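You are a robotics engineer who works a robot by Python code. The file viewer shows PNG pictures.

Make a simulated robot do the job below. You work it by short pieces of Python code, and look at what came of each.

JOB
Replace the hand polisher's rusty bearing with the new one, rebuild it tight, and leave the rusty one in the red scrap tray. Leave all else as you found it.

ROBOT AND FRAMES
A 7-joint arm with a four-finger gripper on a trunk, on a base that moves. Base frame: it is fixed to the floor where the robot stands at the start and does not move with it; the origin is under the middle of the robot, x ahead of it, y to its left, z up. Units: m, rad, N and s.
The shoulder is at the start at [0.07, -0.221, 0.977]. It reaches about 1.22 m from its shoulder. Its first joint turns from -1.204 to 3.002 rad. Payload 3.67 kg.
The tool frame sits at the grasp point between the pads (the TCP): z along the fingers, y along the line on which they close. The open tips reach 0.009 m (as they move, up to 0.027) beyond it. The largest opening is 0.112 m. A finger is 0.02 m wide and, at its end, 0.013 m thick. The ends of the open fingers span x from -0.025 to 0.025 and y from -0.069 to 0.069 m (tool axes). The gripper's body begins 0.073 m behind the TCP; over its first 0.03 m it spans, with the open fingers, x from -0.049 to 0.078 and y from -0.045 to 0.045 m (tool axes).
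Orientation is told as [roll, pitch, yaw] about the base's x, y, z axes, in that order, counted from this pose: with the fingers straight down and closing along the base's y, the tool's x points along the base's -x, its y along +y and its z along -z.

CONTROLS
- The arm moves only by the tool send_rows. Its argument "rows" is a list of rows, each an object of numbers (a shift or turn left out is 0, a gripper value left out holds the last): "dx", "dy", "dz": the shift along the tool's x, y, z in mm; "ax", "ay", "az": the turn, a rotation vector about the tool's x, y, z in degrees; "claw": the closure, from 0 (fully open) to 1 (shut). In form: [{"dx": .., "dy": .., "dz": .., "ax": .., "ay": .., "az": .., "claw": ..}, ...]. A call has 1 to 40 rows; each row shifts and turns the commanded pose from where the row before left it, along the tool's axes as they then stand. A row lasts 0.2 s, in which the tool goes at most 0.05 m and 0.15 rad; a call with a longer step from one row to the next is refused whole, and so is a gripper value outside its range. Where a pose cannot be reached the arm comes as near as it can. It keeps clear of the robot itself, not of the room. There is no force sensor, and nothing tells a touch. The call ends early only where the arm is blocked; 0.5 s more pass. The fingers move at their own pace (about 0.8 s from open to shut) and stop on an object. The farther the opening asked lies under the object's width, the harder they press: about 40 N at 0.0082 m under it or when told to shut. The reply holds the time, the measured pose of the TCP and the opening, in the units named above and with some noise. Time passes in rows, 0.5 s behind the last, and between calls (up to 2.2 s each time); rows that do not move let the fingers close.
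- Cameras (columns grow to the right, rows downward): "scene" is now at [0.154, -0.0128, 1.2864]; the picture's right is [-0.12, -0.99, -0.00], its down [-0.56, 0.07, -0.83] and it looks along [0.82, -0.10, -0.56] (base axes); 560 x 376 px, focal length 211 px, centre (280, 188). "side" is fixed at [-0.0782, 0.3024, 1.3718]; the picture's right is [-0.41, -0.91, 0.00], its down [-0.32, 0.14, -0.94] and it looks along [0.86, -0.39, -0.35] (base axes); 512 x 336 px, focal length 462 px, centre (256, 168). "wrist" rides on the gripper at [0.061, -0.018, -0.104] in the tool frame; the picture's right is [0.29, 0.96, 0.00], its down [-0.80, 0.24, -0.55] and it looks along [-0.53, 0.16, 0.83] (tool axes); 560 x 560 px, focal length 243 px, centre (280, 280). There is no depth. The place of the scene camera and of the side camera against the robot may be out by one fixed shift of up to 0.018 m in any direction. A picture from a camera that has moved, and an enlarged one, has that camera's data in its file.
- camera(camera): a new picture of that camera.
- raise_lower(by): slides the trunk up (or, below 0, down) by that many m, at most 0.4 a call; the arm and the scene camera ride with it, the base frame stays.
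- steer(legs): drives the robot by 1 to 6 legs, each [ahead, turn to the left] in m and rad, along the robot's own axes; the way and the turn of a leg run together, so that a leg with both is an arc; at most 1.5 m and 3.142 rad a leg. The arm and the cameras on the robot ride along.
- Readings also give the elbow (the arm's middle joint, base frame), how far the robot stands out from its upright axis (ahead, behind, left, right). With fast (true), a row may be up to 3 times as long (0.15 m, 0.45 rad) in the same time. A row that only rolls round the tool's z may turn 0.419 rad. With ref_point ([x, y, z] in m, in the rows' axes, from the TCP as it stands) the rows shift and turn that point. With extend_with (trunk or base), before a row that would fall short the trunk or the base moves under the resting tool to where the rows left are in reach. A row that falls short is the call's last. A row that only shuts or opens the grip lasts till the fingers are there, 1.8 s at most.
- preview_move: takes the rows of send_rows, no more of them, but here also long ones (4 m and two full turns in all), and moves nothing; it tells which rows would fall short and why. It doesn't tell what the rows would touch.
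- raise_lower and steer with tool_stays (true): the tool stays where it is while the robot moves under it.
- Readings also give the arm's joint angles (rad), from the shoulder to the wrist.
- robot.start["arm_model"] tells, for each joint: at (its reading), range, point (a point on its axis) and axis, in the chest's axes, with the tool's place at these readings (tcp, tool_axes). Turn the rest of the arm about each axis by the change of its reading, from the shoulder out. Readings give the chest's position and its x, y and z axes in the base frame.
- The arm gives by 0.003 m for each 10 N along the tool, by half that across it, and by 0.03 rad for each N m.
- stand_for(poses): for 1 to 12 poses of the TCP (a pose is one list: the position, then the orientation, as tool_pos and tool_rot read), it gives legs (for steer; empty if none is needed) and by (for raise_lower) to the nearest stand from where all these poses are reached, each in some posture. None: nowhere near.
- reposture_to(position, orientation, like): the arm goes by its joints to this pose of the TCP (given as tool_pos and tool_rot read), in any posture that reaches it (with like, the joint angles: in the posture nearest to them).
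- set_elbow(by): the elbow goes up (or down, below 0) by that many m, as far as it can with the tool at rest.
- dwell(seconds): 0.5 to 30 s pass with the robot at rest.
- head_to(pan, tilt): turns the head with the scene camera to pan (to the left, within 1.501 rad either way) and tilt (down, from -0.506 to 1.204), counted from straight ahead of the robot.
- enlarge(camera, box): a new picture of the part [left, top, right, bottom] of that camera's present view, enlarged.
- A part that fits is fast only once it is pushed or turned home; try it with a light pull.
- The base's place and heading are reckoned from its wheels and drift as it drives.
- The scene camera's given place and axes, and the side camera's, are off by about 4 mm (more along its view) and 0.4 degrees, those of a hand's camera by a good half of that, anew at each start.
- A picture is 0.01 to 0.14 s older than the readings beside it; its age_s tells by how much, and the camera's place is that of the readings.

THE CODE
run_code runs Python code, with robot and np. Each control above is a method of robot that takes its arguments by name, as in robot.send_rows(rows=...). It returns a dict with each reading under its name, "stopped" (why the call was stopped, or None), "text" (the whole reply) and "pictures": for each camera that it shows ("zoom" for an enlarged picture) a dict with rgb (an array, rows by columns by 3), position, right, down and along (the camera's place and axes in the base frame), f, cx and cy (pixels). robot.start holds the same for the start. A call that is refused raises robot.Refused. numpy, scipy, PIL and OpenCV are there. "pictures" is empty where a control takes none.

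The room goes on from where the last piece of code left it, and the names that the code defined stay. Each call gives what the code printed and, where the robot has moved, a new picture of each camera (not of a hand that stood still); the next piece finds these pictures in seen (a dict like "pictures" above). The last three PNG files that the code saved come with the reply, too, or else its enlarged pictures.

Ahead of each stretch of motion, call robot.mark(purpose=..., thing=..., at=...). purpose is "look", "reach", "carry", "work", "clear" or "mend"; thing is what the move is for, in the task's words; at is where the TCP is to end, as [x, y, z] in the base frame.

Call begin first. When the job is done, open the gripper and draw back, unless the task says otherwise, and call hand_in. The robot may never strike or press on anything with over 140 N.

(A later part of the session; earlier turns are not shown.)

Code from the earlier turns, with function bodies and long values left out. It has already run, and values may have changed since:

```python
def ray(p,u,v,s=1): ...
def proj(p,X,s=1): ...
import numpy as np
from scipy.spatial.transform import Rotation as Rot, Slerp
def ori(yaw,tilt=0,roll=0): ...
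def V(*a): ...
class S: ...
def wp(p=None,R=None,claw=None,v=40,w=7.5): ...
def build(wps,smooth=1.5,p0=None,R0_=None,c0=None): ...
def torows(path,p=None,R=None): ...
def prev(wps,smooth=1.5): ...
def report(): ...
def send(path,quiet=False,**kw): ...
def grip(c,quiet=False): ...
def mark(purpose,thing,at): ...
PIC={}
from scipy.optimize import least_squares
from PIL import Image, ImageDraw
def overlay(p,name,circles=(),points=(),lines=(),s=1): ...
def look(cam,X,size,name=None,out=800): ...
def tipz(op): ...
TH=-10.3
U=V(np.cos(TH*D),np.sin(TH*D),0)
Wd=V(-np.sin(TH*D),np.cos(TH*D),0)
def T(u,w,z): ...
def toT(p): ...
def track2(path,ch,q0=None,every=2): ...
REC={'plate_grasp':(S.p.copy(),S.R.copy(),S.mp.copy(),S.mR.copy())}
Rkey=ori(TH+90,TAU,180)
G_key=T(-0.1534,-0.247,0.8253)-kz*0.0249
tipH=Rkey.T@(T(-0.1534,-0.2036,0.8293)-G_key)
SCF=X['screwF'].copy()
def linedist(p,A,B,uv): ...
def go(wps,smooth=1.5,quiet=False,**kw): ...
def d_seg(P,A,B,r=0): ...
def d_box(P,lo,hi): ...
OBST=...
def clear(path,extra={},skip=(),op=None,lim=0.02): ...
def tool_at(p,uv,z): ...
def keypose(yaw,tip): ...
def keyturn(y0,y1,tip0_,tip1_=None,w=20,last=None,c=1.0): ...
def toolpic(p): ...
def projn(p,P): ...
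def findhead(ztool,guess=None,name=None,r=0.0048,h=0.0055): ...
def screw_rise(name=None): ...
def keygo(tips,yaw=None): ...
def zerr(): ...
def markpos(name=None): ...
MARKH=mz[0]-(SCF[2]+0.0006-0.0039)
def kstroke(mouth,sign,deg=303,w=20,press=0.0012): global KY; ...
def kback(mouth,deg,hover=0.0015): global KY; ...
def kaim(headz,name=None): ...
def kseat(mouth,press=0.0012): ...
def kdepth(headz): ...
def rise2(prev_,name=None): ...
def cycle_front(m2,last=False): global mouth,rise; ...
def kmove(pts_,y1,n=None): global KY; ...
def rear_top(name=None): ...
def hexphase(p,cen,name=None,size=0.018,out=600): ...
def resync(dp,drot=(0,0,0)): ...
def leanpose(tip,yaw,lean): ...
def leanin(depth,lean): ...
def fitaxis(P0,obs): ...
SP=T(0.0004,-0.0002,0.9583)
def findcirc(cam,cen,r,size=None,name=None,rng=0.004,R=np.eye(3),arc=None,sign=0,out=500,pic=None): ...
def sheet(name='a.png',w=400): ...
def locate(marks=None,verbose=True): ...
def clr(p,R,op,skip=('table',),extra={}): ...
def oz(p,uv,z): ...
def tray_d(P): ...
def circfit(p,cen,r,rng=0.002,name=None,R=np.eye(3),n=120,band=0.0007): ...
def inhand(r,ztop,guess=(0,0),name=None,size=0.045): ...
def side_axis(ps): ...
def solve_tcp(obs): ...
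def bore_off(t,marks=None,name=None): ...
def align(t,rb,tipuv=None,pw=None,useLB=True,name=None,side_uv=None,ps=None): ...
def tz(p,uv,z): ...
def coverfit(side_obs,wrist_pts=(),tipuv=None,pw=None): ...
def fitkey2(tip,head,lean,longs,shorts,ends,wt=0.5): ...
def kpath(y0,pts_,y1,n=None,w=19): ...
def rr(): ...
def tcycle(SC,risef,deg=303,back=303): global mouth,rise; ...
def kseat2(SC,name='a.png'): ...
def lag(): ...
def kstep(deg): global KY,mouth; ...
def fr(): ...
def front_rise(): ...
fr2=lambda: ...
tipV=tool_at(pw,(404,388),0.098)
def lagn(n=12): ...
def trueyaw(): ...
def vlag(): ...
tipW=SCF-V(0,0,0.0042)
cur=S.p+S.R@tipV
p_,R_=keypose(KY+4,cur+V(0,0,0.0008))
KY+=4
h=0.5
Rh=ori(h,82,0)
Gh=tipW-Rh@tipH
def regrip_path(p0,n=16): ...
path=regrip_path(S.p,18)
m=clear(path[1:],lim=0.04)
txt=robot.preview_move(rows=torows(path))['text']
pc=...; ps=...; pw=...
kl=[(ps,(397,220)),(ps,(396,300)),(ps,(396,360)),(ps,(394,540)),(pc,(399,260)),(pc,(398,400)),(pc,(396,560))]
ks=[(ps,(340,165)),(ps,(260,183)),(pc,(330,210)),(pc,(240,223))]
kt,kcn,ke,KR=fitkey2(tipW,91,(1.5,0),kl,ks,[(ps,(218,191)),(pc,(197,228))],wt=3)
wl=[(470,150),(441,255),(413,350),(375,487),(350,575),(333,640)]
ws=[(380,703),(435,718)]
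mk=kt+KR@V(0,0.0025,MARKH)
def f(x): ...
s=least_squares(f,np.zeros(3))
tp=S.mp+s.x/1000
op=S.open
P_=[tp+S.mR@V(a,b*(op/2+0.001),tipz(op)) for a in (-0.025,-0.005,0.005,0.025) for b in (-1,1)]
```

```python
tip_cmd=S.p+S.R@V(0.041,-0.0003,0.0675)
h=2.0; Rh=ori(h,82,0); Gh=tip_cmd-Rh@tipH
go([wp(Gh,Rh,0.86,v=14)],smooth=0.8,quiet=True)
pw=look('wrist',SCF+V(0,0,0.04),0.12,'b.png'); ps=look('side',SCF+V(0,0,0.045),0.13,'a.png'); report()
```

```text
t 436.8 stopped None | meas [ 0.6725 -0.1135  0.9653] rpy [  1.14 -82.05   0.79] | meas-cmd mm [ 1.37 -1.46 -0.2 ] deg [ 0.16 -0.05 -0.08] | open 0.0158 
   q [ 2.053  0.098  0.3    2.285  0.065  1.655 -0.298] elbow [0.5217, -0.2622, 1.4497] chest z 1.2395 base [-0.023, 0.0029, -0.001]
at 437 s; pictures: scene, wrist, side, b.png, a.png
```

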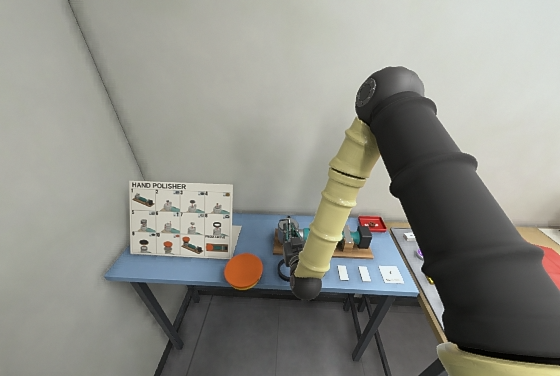

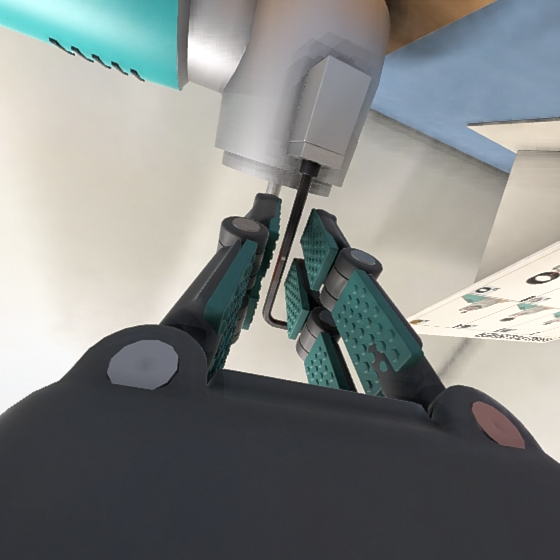

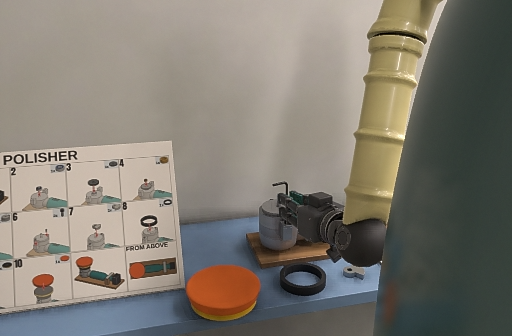

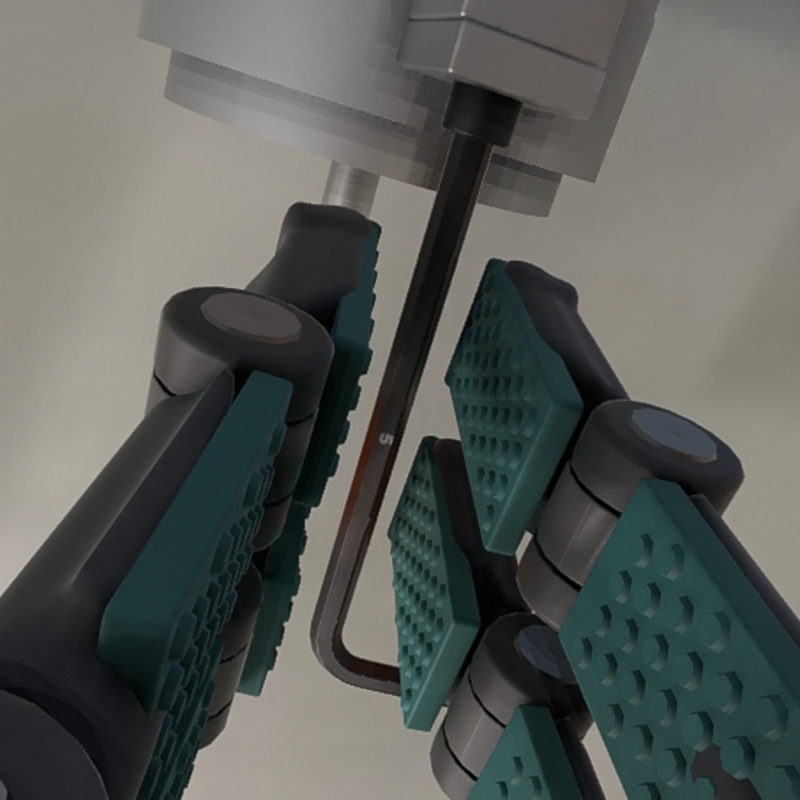

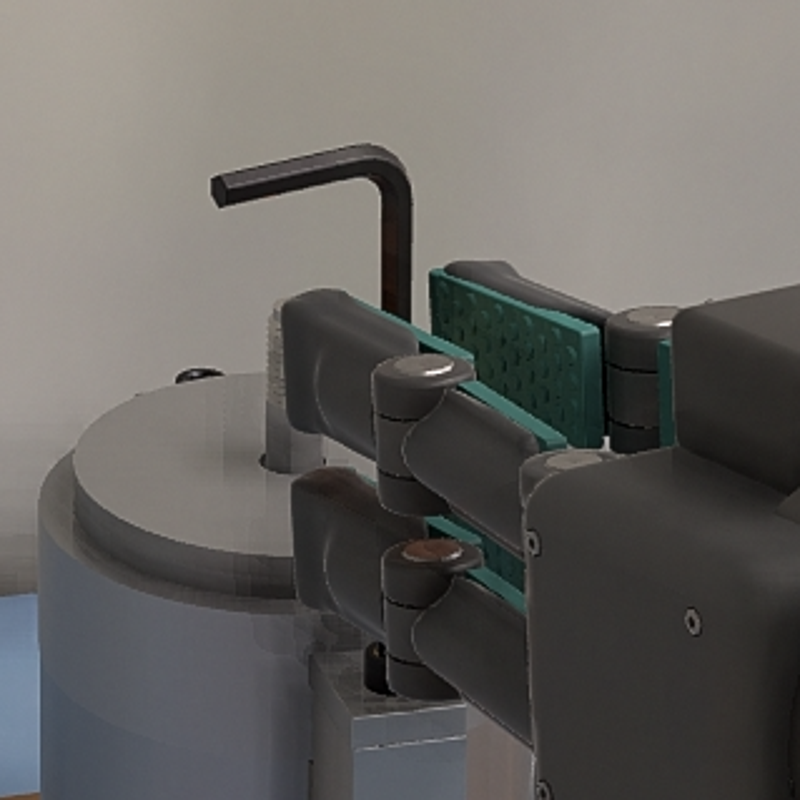

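```python
wl=[(467,160),(436,260),(409,350),(372,480),(348,560),(329,630)]; ws=[(375,678)]
def f(x):
    q=dict(pw); q['position']=pw['position']+x/1000
    r=[linedist(q,kt,kcn,u) for u in wl]+[linedist(q,kcn,ke,u) for u in ws]
    for P_,uv in ((SCF-V(0,0,0.003),(481,116)),(mk,(386,438))): r+=list((proj(q,P_)-V(*uv))*((P_-q['position'])@q['along'])/q['f']*1000*0.7)
    return np.array(r+list(x*0.2))
s=least_squares(f,np.zeros(3)); print(s.x.round(2),s.fun.round(2))
tp=S.mp+s.x/1000; print('true-cmd',np.round((tp-S.p)*1000,2))
print('corner in tool',np.round(S.mR.T@(kcn-tp)*1000,2),'tip',np.round(S.mR.T@(kt-tp)*1000,2),'end',np.round(S.mR.T@(ke-tp)*1000,2))
op=S.open; P_=[tp+S.mR@V(a,b*(op/2+0.001),tipz(op)) for a in (-0.025,-0.005,0.005,0.025) for b in (-1,1)]
overlay(ps,'b.png',points=P_,lines=[(kt,kcn),(kcn,ke)])
```

```text
[ 1.06  1.15 -2.64] [-0.32 -0.32 -0.21  0.19  0.29  0.62 -0.29  0.27 -0.2  -0.16  0.48  0.21  0.23 -0.53]
true-cmd [ 2.42 -0.31 -2.85]
corner in tool [-47.15   1.43  14.68] tip [43.6   0.54 25.57] end [-46.78  33.93  14.31]
at 437 s; pictures: b.png
```

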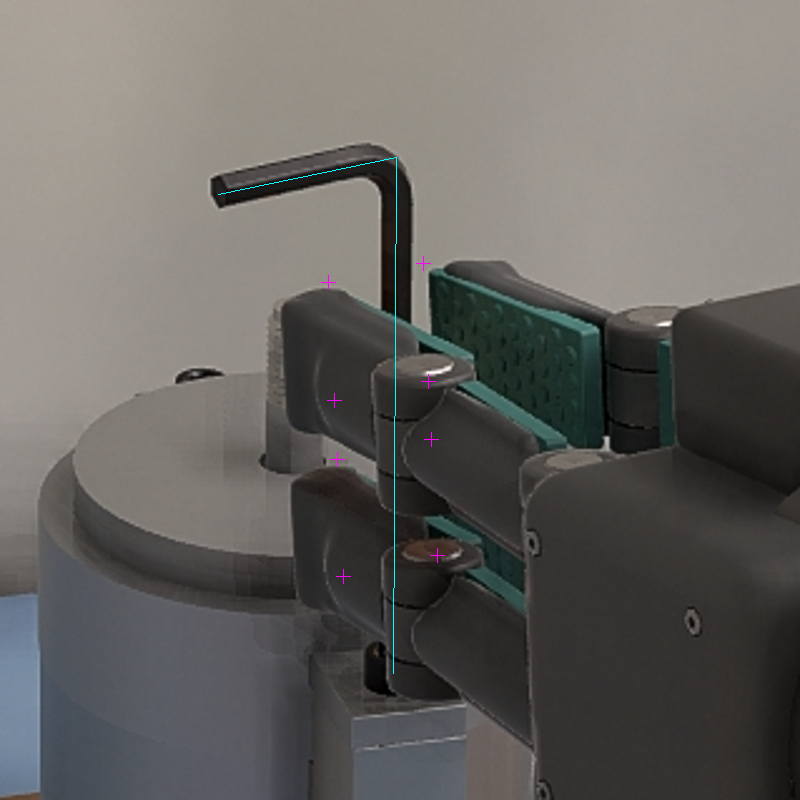

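```python
p_=S.p+S.R@V(0,0.0008,0.0003)
send([(p_,S.R,0.92),(p_,S.R,1.0),(p_,S.R,1.0)],quiet=True); print(S.open)
mark('carry','hex key',G_key)
send([(p_+V(0,0,z),S.R,1.0) for z in (0.002,0.005,0.009,0.015)])
pw=look('wrist',SCF+V(0,0,0.05),0.13,'b.png'); ps=look('side',SCF+V(0,0,0.055),0.14,'a.png'); pc=look('scene',SCF+V(0,0,0.055),0.14,'c.png')
```

```text
0.0059
t 439.3 stopped None | meas [ 0.6704 -0.1111  0.9794] rpy [  1.31 -81.96   0.73] | meas-cmd mm [-1.06  0.12 -1.14] deg [0.18 0.05 0.03] | open 0.0059 
   q [ 2.084  0.103  0.309  2.302  0.075  1.639 -0.304] elbow [0.5161, -0.2635, 1.4662] chest z 1.2394 base [-0.023, 0.0029, -0.001]
at 439 s; pictures: scene, wrist, side, b.png, a.png, c.png
```

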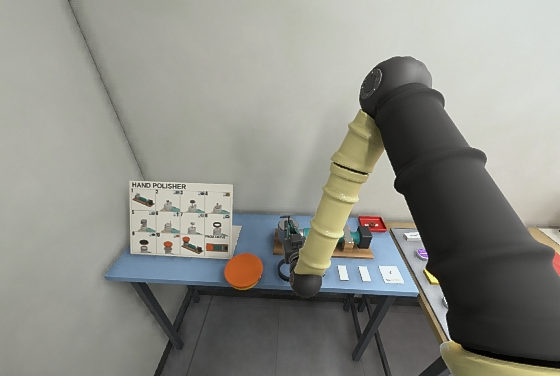

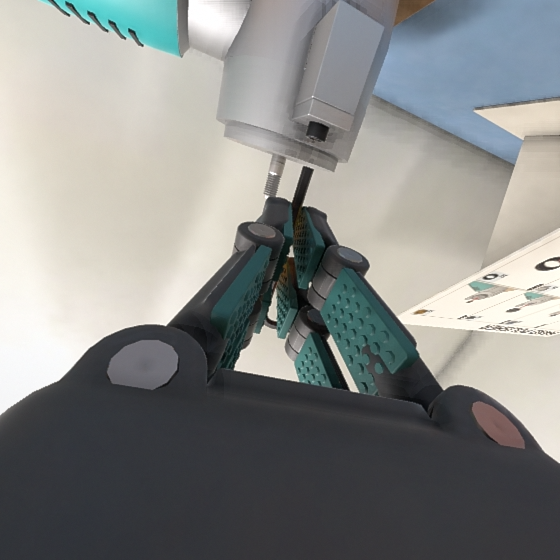

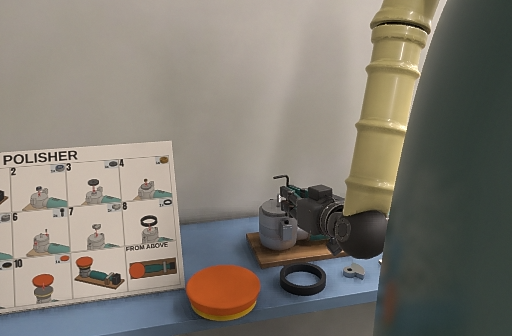

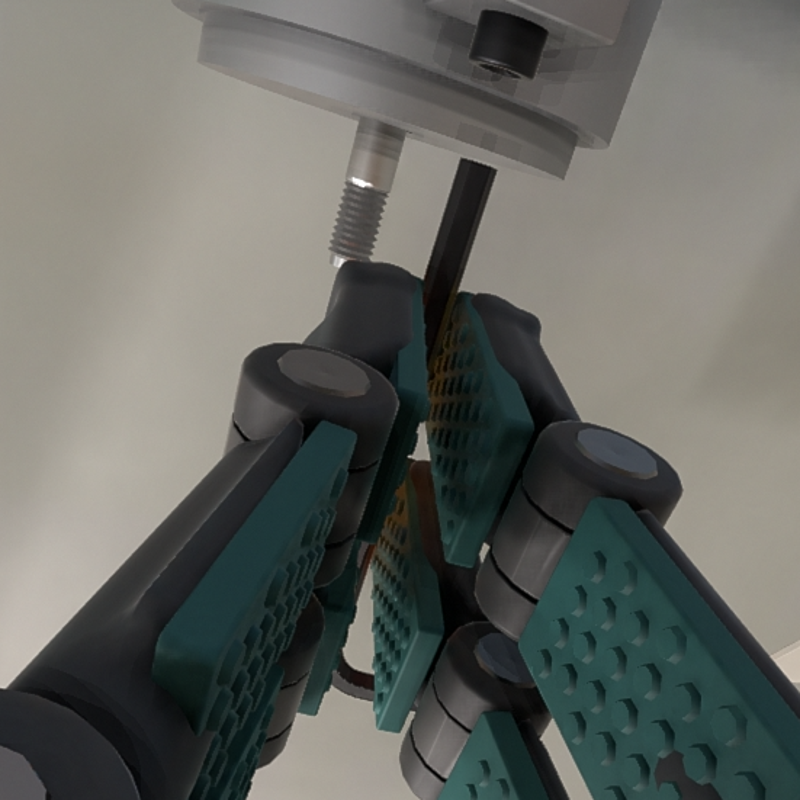

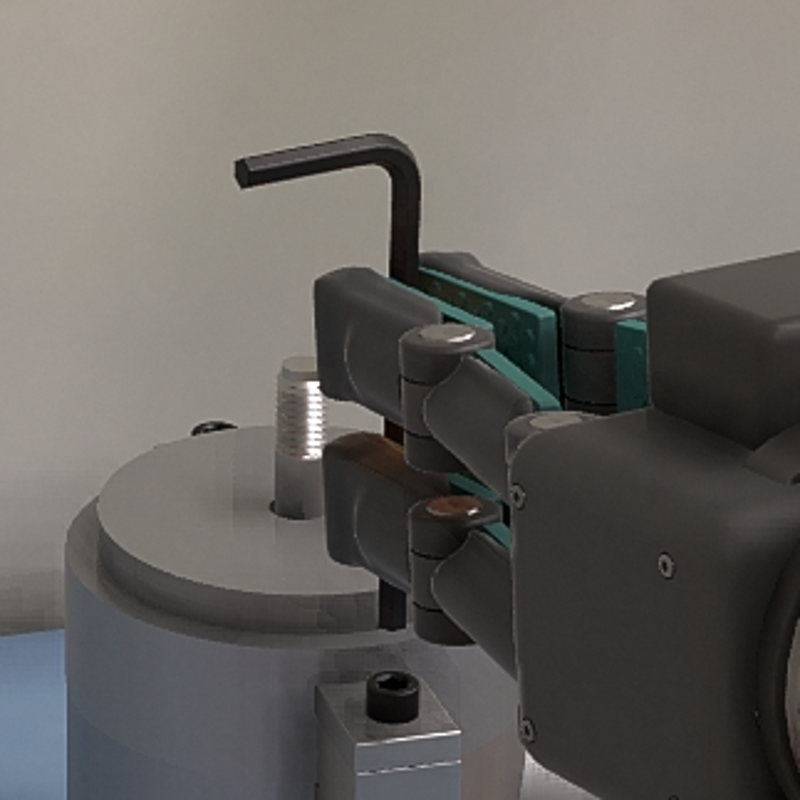

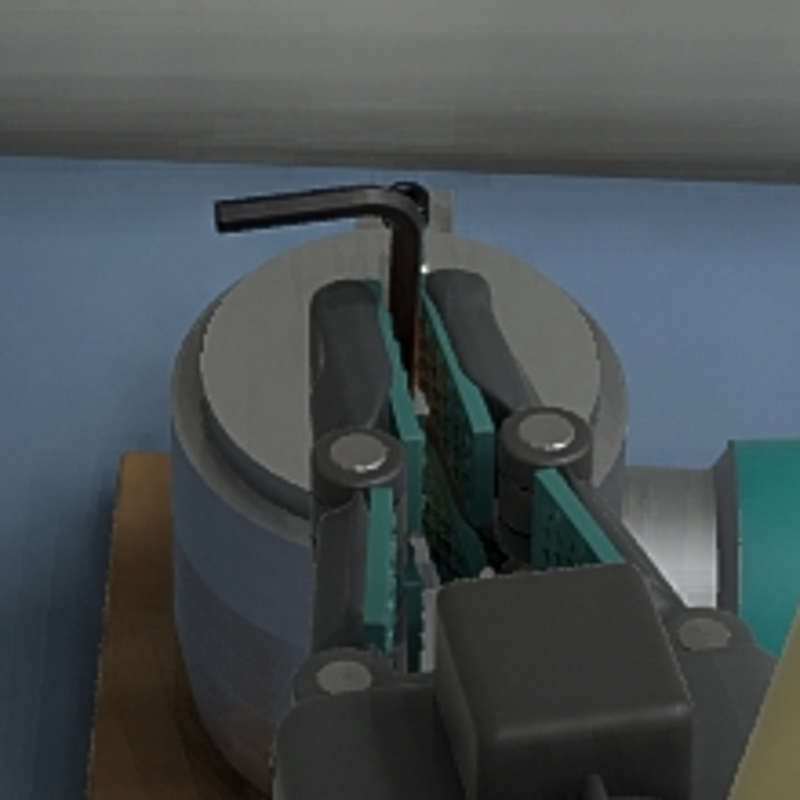

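```python
del OBST['key']
OBST['blk1']=lambda P:d_box(P,[-0.165,-0.226,0.8],[-0.11,-0.196,0.8268]); OBST['blk2']=lambda P:d_box(P,[-0.165,-0.306,0.8],[-0.11,-0.276,0.8268])
def bez(ctrl,Ra,Rb,n,c0=None,c1=None,ease=0.5):
    ctrl=np.array(ctrl); sl=Slerp([0,1],Rot.from_matrix([Ra,Rb])); out=[]; c0=S.c if c0 is None else c0; c1=c0 if c1 is None else c1
    for s in np.linspace(0,1,n+1)[1:]:
        a=(1-ease)*s+ease*(3*s**2-2*s**3)
        p=(1-a)**3*ctrl[0]+3*(1-a)**2*a*ctrl[1]+3*(1-a)*a**2*ctrl[2]+a**3*ctrl[3]
        b=np.clip(a/0.9,0,1)
        out.append((p,sl(b).as_matrix(),c0+(c1-c0)*b))
    return out
Hk=G_key+V(0,0,0.022)
path=bez([S.p,S.p+V(-0.05,-0.01,0.03),Hk+V(0,0,0.12),Hk],S.R,Rkey,18)
print(np.round([np.linalg.norm([r.get(k,0) for k in('ax','ay','az')]) for r in torows(path)],1),np.round([np.linalg.norm([r.get(k,0) for k in('dx','dy','dz')]) for r in torows(path)]))
m=clear(path,op=0.006,lim=0.04)
KP=np.array([tipH,V(-0.047,0,0.0143),V(-0.047,0.0325,0.0143)])
kp=np.concatenate([KP@R.T+p for p,R,c_ in path]); print({k:round(float(f(kp).min())*1000,1) for k,f in OBST.items() if f(kp).min()<0.03})
qs,e,el=track2(path,np.array(S.last['chest position']),S.q,every=1); print(np.round(qs[::2],2)); print(np.round(el[::3],2),np.max(e))
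print(robot.preview_move(rows=torows(path))['text'])
```

```text
[4.6 5.7 6.7 7.6 8.3 8.9 9.4 9.7 9.8 9.8 9.7 9.4 8.9 8.3 7.6 2.9 0.  0. ] [ 6.  8. 10. 13. 17. 20. 23. 25. 26. 26. 25. 24. 22. 20. 17. 16. 14. 11.]
clearance mm {'table': (23.9, 17), 'head': (27.2, 0), 'lugs': (29.6, 0), 'blk1': (23.3, 17), 'blk2': (17.6, 17)} of 18
{'head': 20.5, 'lugs': 12.1, 'blk1': 24.5, 'blk2': 24.5}
[[ 2.1   0.13  0.34  2.32  0.13  1.61 -0.29]
 [ 2.13  0.21  0.43  2.35  0.29  1.54 -0.25]
 [ 2.16  0.33  0.51  2.39  0.47  1.44 -0.2 ]
 [ 2.21  0.47  0.55  2.41  0.68  1.3  -0.18]
 [ 2.26  0.65  0.55  2.4   0.89  1.15 -0.2 ]
 [ 2.3   0.82  0.51  2.35  1.13  1.02 -0.28]
 [ 2.3   0.96  0.48  2.27  1.38  0.94 -0.4 ]
 [ 2.25  1.06  0.49  2.18  1.61  0.9  -0.49]
 [ 2.2   1.07  0.48  2.15  1.62  0.86 -0.51]
 [ 2.18  1.06  0.48  2.15  1.61  0.84 -0.5 ]]
[[ 0.51 -0.28  1.47]
 [ 0.49 -0.34  1.49]
 [ 0.44 -0.44  1.5 ]
 [ 0.37 -0.55  1.48]
 [ 0.3  -0.64  1.42]
 [ 0.28 -0.67  1.37]
 [ 0.29 -0.67  1.37]] 1.060001989570191e-05
every row is in reach
at 439 s; pictures: scene, wrist, side
```

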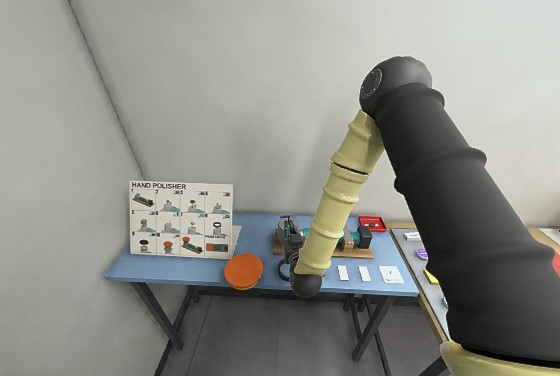

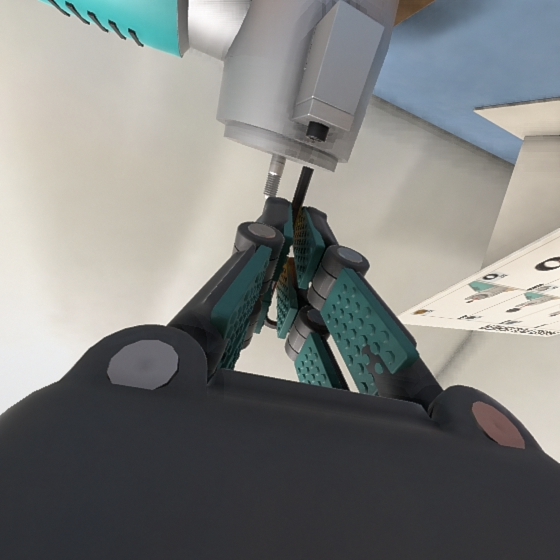

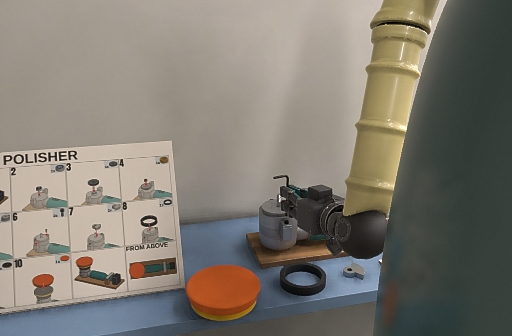

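```python
path=bez([S.p,S.p+V(-0.05,-0.01,0.03),Hk+V(0,0,0.12),Hk],S.R,Rkey,21)
send(path)
pw=look('wrist',T(-0.145,-0.25,0.827),0.16,'a.png'); pc=look('scene',T(-0.145,-0.25,0.835),0.16,'b.png')
pk=PIC['key_grasp']; print(type(pk), pk.keys() if isinstance(pk,dict) else len(pk))
pk=pk if isinstance(pk,dict) else pk[0]
Image.fromarray(np.asarray(pk['rgb']).astype(np.uint8)).save('c.png')
```

```text
t 443.9 stopped None | meas [ 0.5499 -0.3386  0.8696] rpy [   0.18    7.85 -100.2 ] | meas-cmd mm [-2.7   0.81 -2.4 ] deg [-0.18 -0.15  0.07] | open 0.0059 
   q [ 2.18   1.051  0.468  2.15   1.597  0.827 -0.49 ] elbow [0.2844, -0.6663, 1.3719] chest z 1.2393 base [-0.023, 0.0029, -0.001]
<class 'dict'> dict_keys(['position', 'right', 'down', 'along', 'f', 'cx', 'cy', 'age_s', 'rgb', 'cam', 'raw'])
at 444 s; pictures: scene, wrist, side, a.png, b.png, c.png
```

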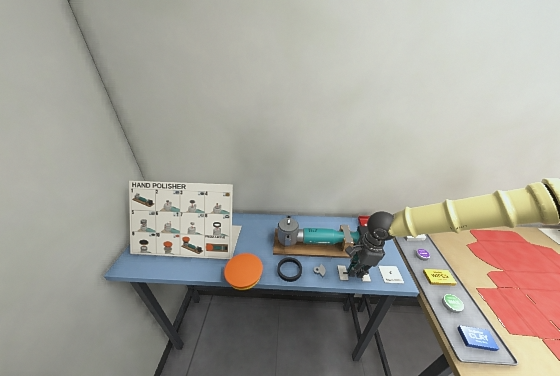

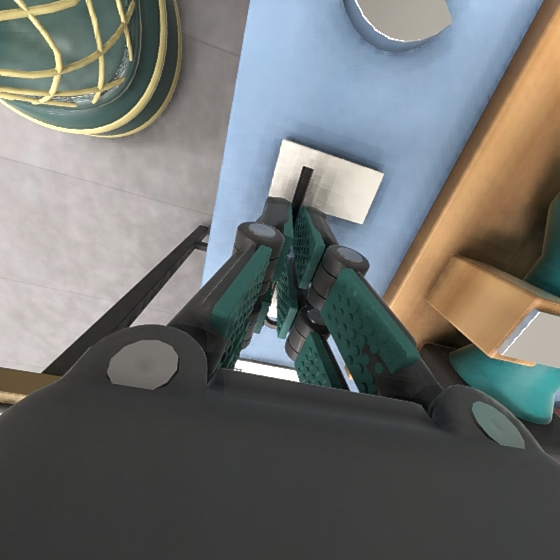

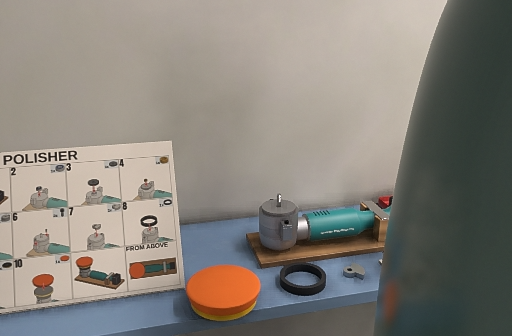

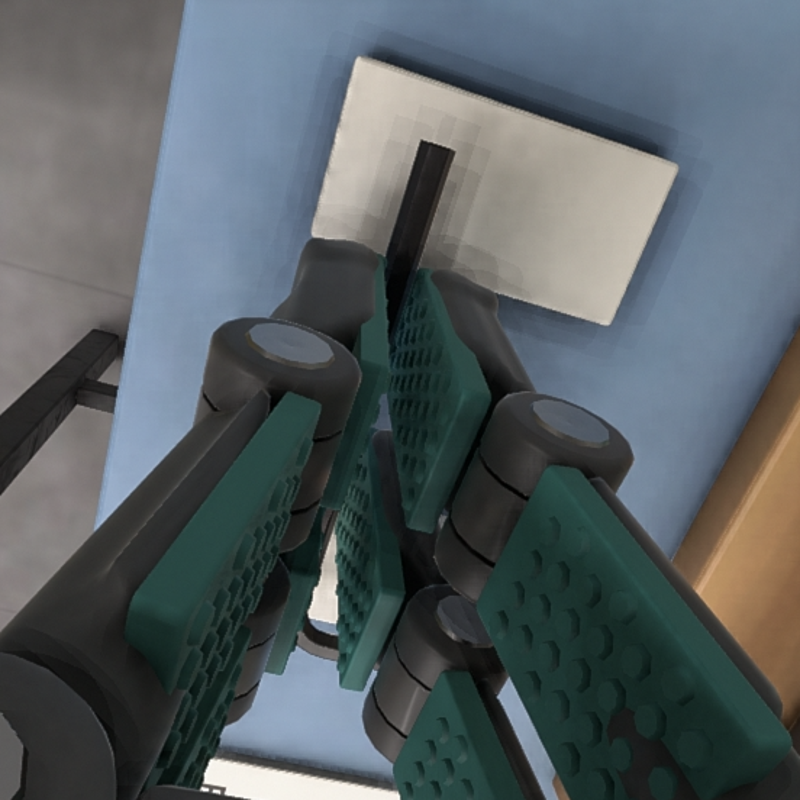

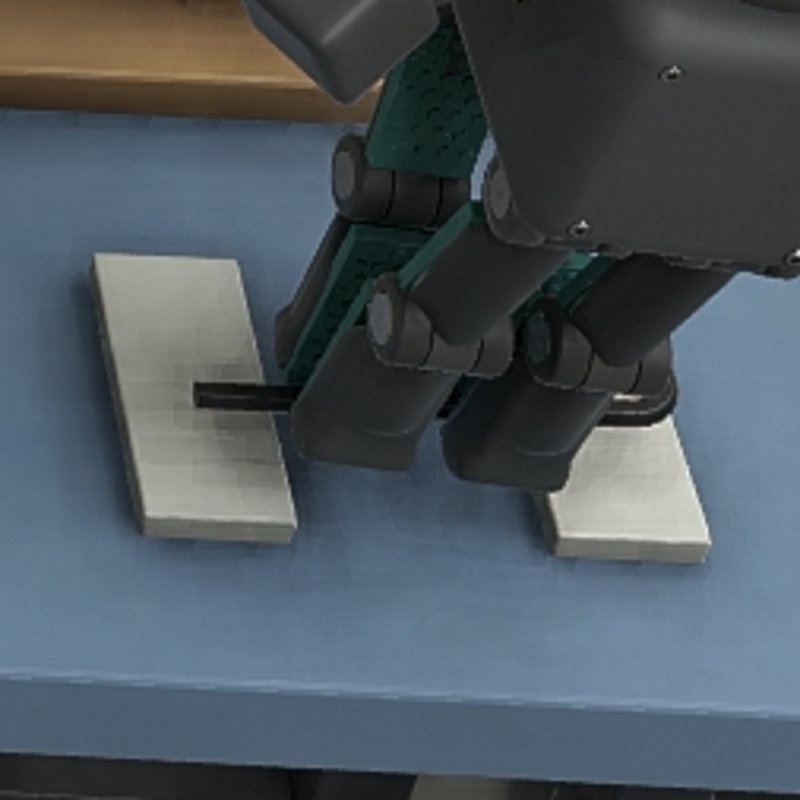

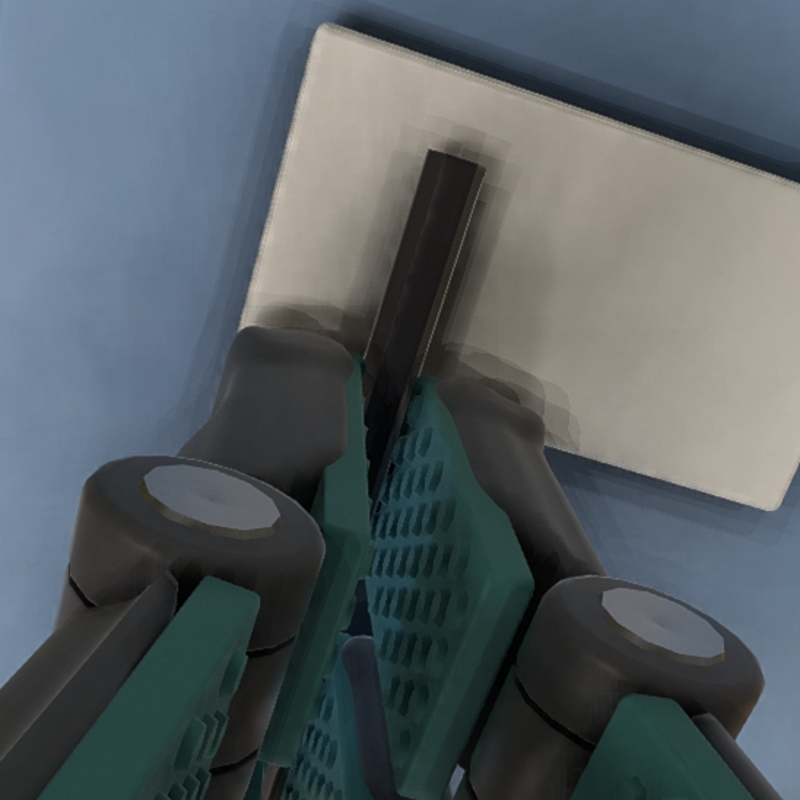

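```python
A=oz(pk,(322,21),0.8268); B=oz(pk,(781,513),0.8268); print(toT(A),toT(B))
cor=[(A,(358,55)),(B,(610,326))]
def f(x):
    q=dict(pw); q['position']=pw['position']+x/1000; r=[]
    for P_,uv in cor: r+=list((proj(q,P_)-V(*uv))*((P_-q['position'])@q['along'])/q['f']*1000)
    return np.array(r+list(x*0.1))
s=least_squares(f,np.zeros(3)); print(s.x.round(2),s.fun.round(2))
tp=S.mp+s.x/1000; dv=REC['key_grasp'][2]-tp; print('to go mm',np.round(dv*1000,2),np.round([dv@U*1000,dv@Wd*1000],2))
# key tip in the hand now and then (same ray?)
print(tz(pw,(437,146),0.027)); 
Rk0=REC['key_grasp'][3]; o,d=ray(pk,457,158); o=Rk0.T@(o-REC['key_grasp'][2]); d=Rk0.T@d; print(o+d*(0.027-o[2])/d[2])
print([np.round(toT(oz(pc,u,0.8268)),4) for u in ((95,254),(237,260),(297,524),(143,517),(556,539),(710,544))])
```

```text
[-0.1699 -0.1957  0.8268] [-0.11   -0.2251  0.8268]
[ 0.55 -0.67 -0.44] [-0.01  0.03  0.02 -0.03  0.06 -0.07 -0.04]
to go mm [  0.64   0.27 -18.66] [0.59 0.38]
[ 0.0421 -0.0004  0.027 ]
[ 0.044  -0.0001  0.027 ]
[array([-0.1084, -0.1967,  0.8268]), array([-0.1082, -0.2261,  0.8268]), array([-0.168 , -0.226 ,  0.8268]), array([-0.1683, -0.1961,  0.8268]), array([-0.1683, -0.276 ,  0.8268]), array([-0.1677, -0.3057,  0.8268])]
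at 444 s; pictures: none, as the robot has not moved
```

```python
go([wp(S.p+dv+V(0,0,0.004)+Wd*0.0006,v=10),wp(S.p+dv+V(0,0,0.0006)+Wd*0.0006,v=3)],smooth=0.6)
pc=look('scene',T(-0.145,-0.25,0.835),0.16,'b.png')
mark('clear','hex key',S.p+V(0,0,0.06))
send([(S.p,S.R,c_) for c_ in (0.95,0.92,0.88,0.85)])
pw=look('wrist',T(-0.145,-0.25,0.827),0.16,'a.png'); pc=look('scene',T(-0.145,-0.25,0.835),0.16,'c.png')
```

```text
t 445.1 stopped None | meas [ 0.5511 -0.3385  0.8521] rpy [   0.21    8.07 -100.26] | meas-cmd mm [-2.16  0.06 -1.8 ] deg [ 0.03 -0.22  0.01] | open 0.0059 
   q [ 2.143  1.038  0.468  2.138  1.576  0.794 -0.478] elbow [0.2975, -0.6589, 1.3643] chest z 1.2396 base [-0.023, 0.0029, -0.001]
t 446.5 stopped None | meas [ 0.5513 -0.3377  0.8515] rpy [   0.24    7.95 -100.26] | meas-cmd mm [-1.96  0.83 -2.4 ] deg [-0.09 -0.22  0.01] | open 0.0169 
   q [ 2.143  1.035  0.466  2.138  1.573  0.796 -0.475] elbow [0.2986, -0.6636, 1.3661] chest z 1.2396 base [-0.023, 0.0029, -0.001]
at 446 s; pictures: scene, wrist, side, b.png, a.png, c.png
```

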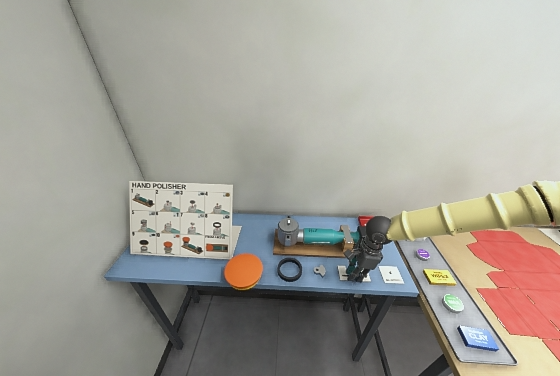

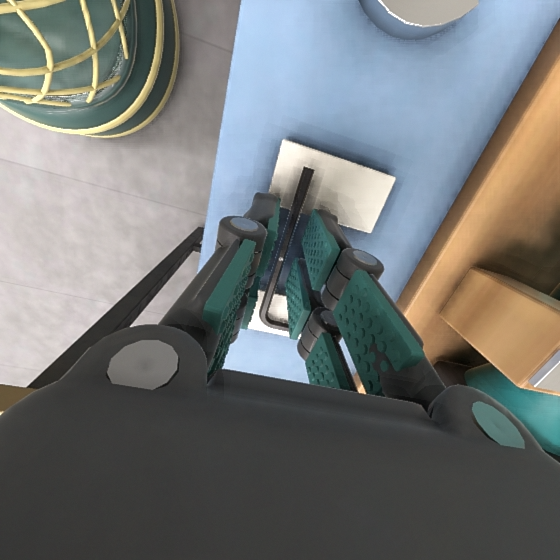

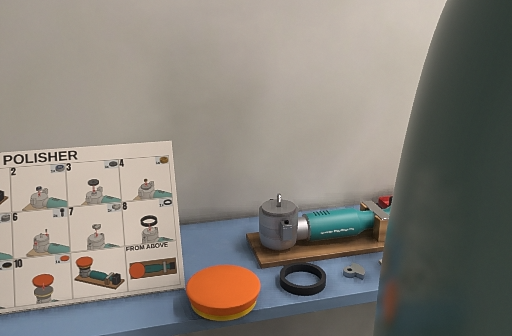

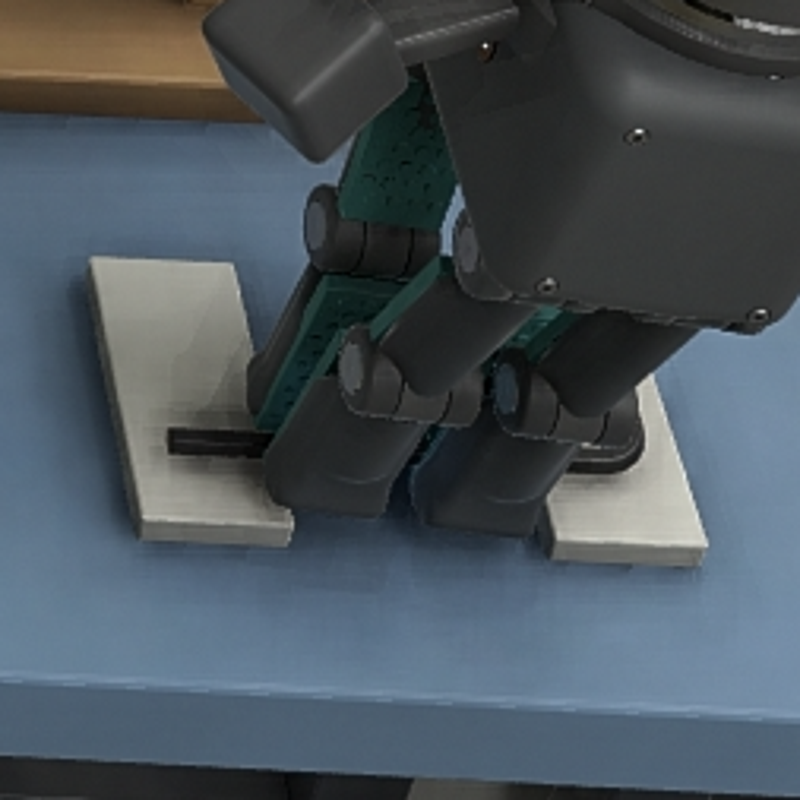

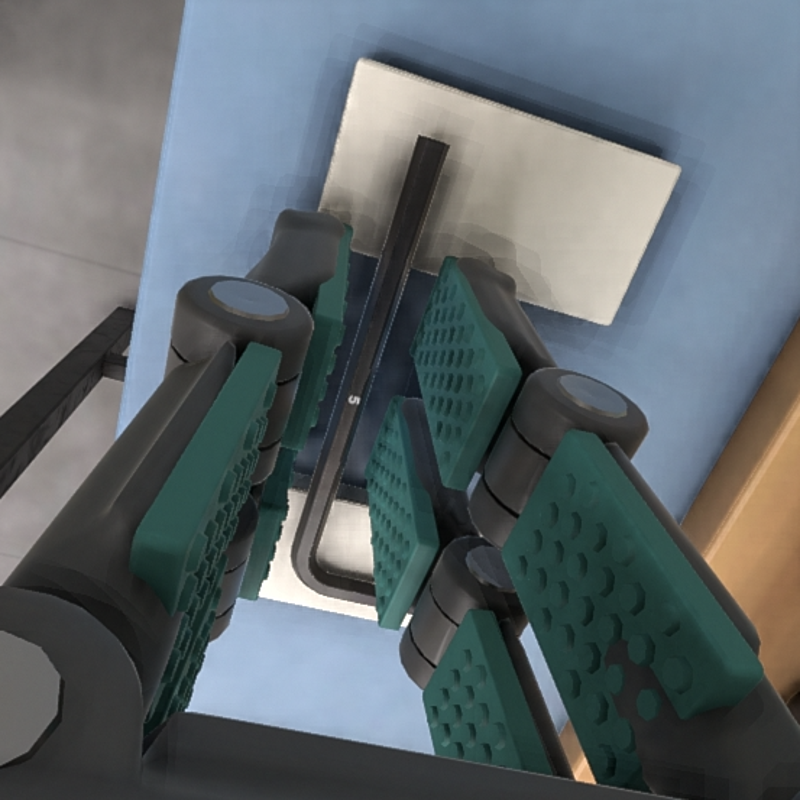

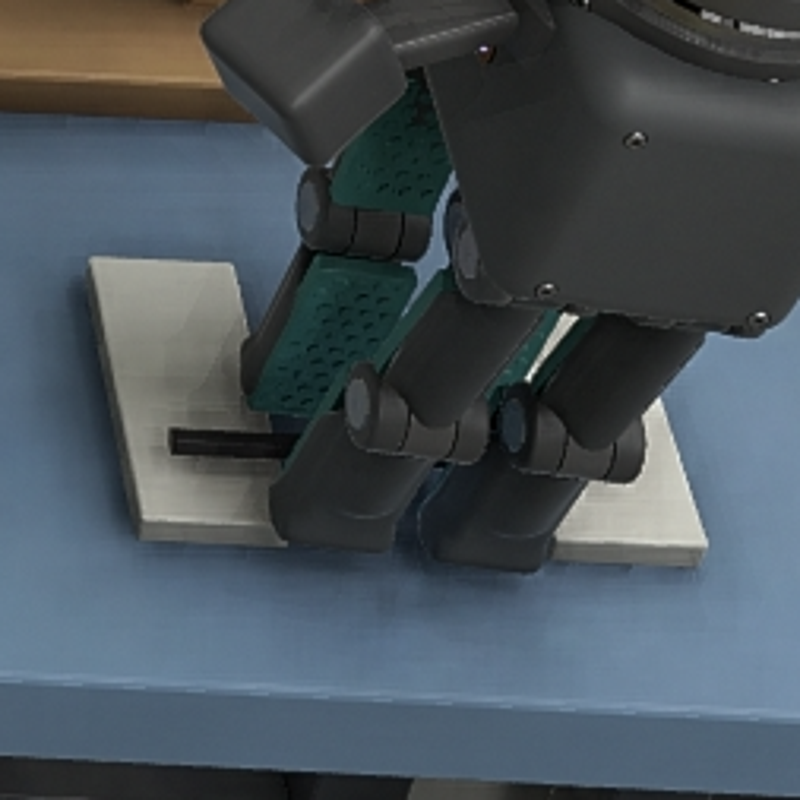

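```python
resync(V(-0.001,0.0005,-0.0015))
OBST['key']=lambda P:np.minimum(d_seg(P,T(-0.1534,-0.2036,0.8293),T(-0.1534,-0.296,0.8293),0.003),d_seg(P,T(-0.1534,-0.296,0.8293),T(-0.121,-0.296,0.8293),0.003))
Rt=ori(TH); Pcw=REC['cw_laid'][0]+V(0,0,0.001)
wps=[wp(S.p+V(0,0,0.03),None,0.85,v=25),wp((S.p+Pcw)/2+V(0,0,0.055),ori(-55),0.65),wp(Pcw+V(0,0,0.04),Rt,0.5),wp(Pcw+V(0,0,0.02),Rt,0.5,v=20)]
path=build(wps); m=clear(path); n_,txt=prev(wps); print(n_,txt)
if m>0.002 and 'every row' in txt:
    mark('reach','counterweight',Pcw); go(wps)
    S.dbg=[]
    tw,q=inhand(0.0055,0.036,(0,0.0095),size=0.03,name='b.png'); print(np.round(tw*1000,2),q)
    pw=look('wrist',T(-0.135,-0.125,0.832),0.08,'a.png')
    pk=PIC['cw_lifted']; pk=pk if isinstance(pk,dict) else pk[0]; Image.fromarray(np.asarray(pk['rgb']).astype(np.uint8)).save('c.png')
```

```text
clearance mm {'table': (7.4, 0), 'cw': (9.8, 15), 'blk1': (7.0, 0), 'blk2': (5.7, 0), 'key': (4.9, 0)} of 16
16 every row is in reach
t 450.0 stopped None | meas [ 0.5946 -0.2192  0.8666] rpy [  0.06   0.08 -10.28] | meas-cmd mm [ 1.53  0.03 -1.4 ] deg [0.07 0.07 0.02] | open 0.0555 
   q [ 2.042  0.716  0.625  2.089  1.607  0.867 -1.775] elbow [0.424, -0.5467, 1.395] chest z 1.2395 base [-0.023, 0.0029, -0.001]
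[ 1.64 10.09 35.98] 1.0
at 450 s; pictures: scene, wrist, side, b.png, a.png, c.png
```

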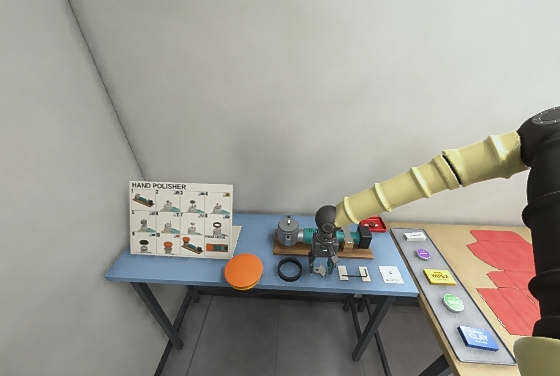

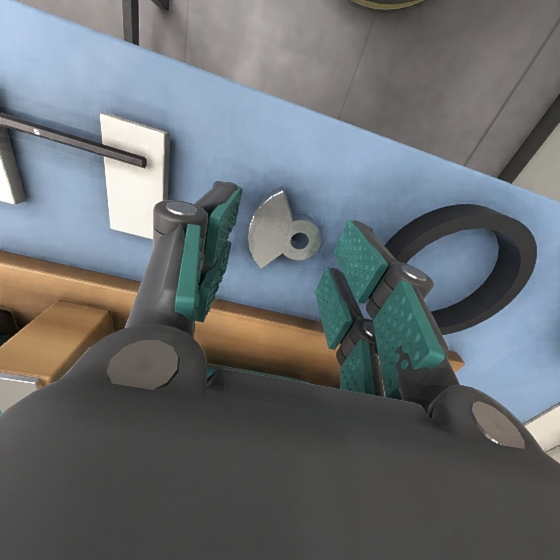

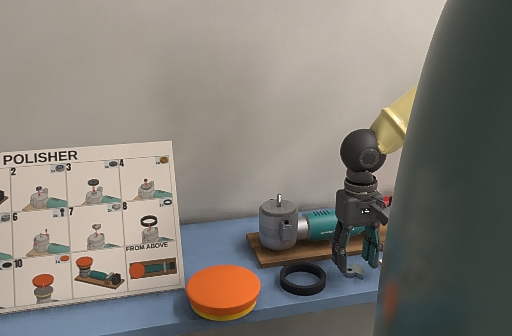

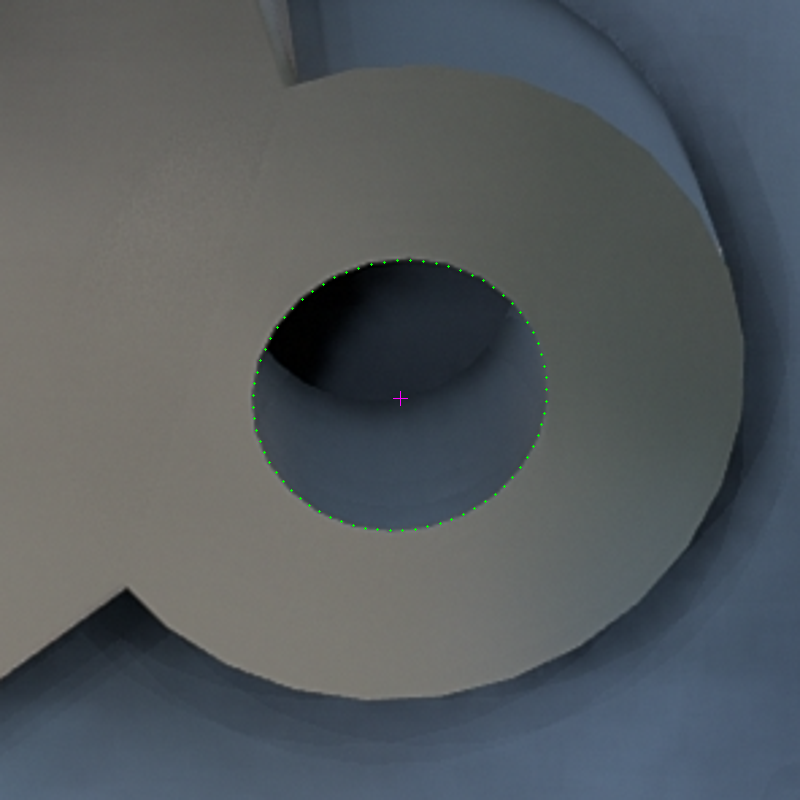

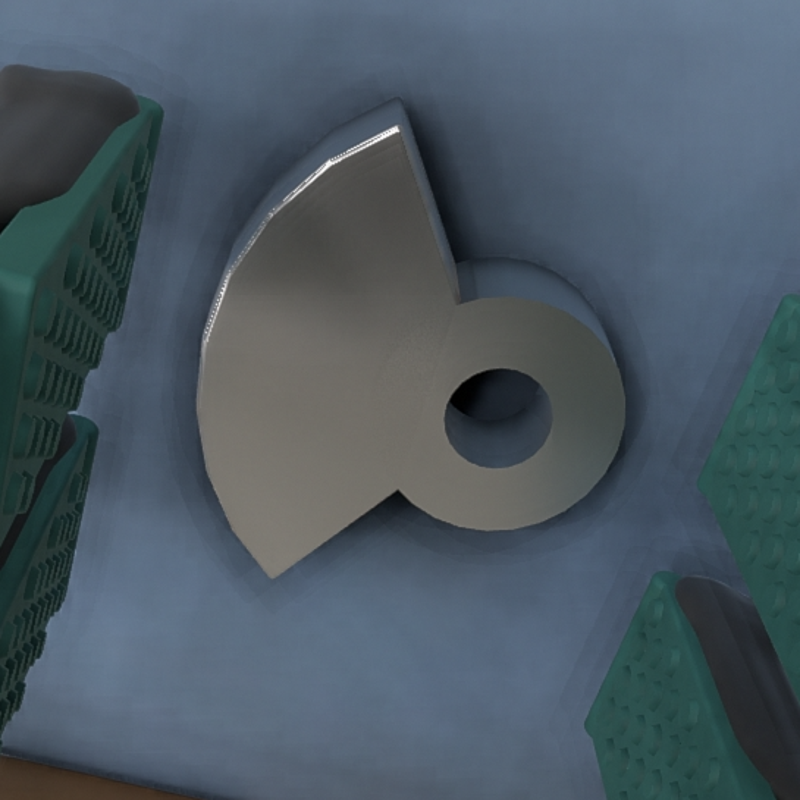

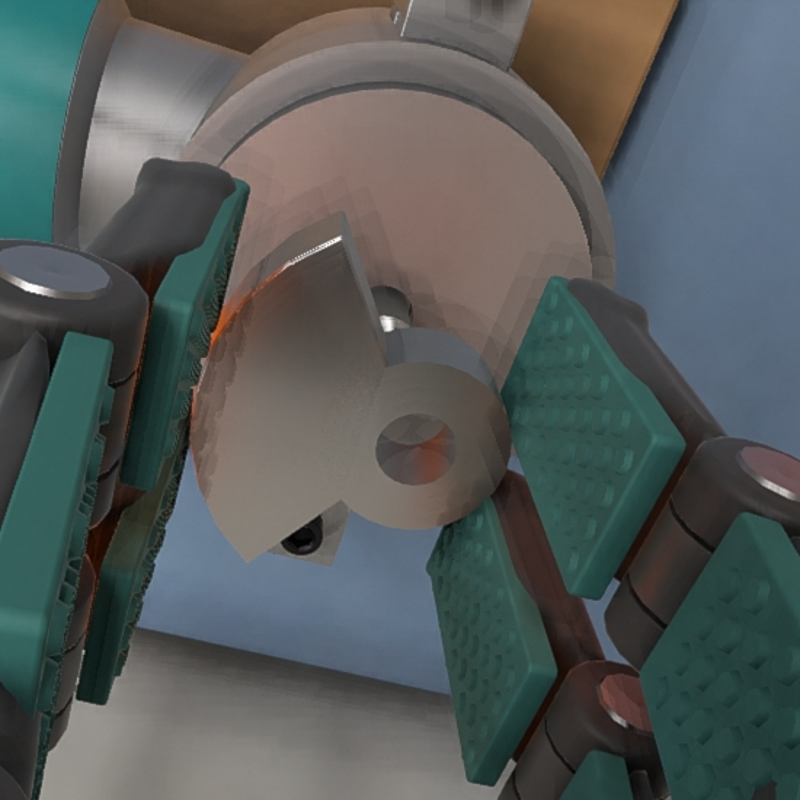

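```python
go([wp(S.p+S.R@V(0.0014,0.001,0.0195),claw=0.54,v=12)],smooth=0.7,quiet=True)
tw,q=inhand(0.0055,0.0163,(0,0.009),size=0.03); print(np.round(tw*1000,2),q)
if abs(tw[0])<0.002 and abs(tw[1]-0.009)<0.002 and 0.0145<tw[2]<0.0195:
    print(grip(1.0,quiet=True)); del OBST['cw']
    tw,q=inhand(0.0055,tw[2],tw[:2],size=0.03); print(np.round(tw*1000,2),q)
    Hw=V(SP[0],SP[1],SP[2]+0.012+0.005)-Rt@tw
    mark('carry','counterweight',Hw-V(0,0,0.033))
    wps=[wp(S.p+V(0,0,0.07),Rt,v=35),wp(T(-0.08,-0.08,0.995),Rt),wp(Hw+V(0,0,0.014),Rt),wp(Hw,Rt,v=12)]
    path=build(wps,1.2); m=clear(path,op=0.0414)
    go(wps,1.2)
    tw,q=inhand(0.0055,tw[2],tw[:2],size=0.03,name='b.png'); print(np.round(tw*1000,2),q)
    pw=look('wrist',S.mp+S.mR@tw,0.03)
    ps=look('side',V(SP[0],SP[1],0.962),0.07,'c.png')
    S.dbg=[]; pF,uvF,scF,_=findcirc('wrist',SCF,0.0048,name='a.png')
```

```text
[ 0.05 10.26 15.65] 1.0
0.0412
[-0.11  9.63 15.82] 0.9666666666666667
clearance mm {'table': (9.1, 0), 'spindle': (9.3, 9)} of 10
t 454.3 stopped None | meas [ 0.7474 -0.1321  0.9892] rpy [  0.2    0.16 -10.35] | meas-cmd mm [ 0.64 -1.98 -1.96] deg [ 0.23  0.12 -0.05] | open 0.0419 
   q [ 2.044  0.527  0.841  1.726  1.951  1.07  -2.016] elbow [0.4707, -0.4585, 1.428] chest z 1.2391 base [-0.023, 0.0028, -0.001]
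[-0.06  9.57 15.78] 0.9583333333333334
at 454 s; pictures: scene, wrist, side, b.png, c.png, a.png
```

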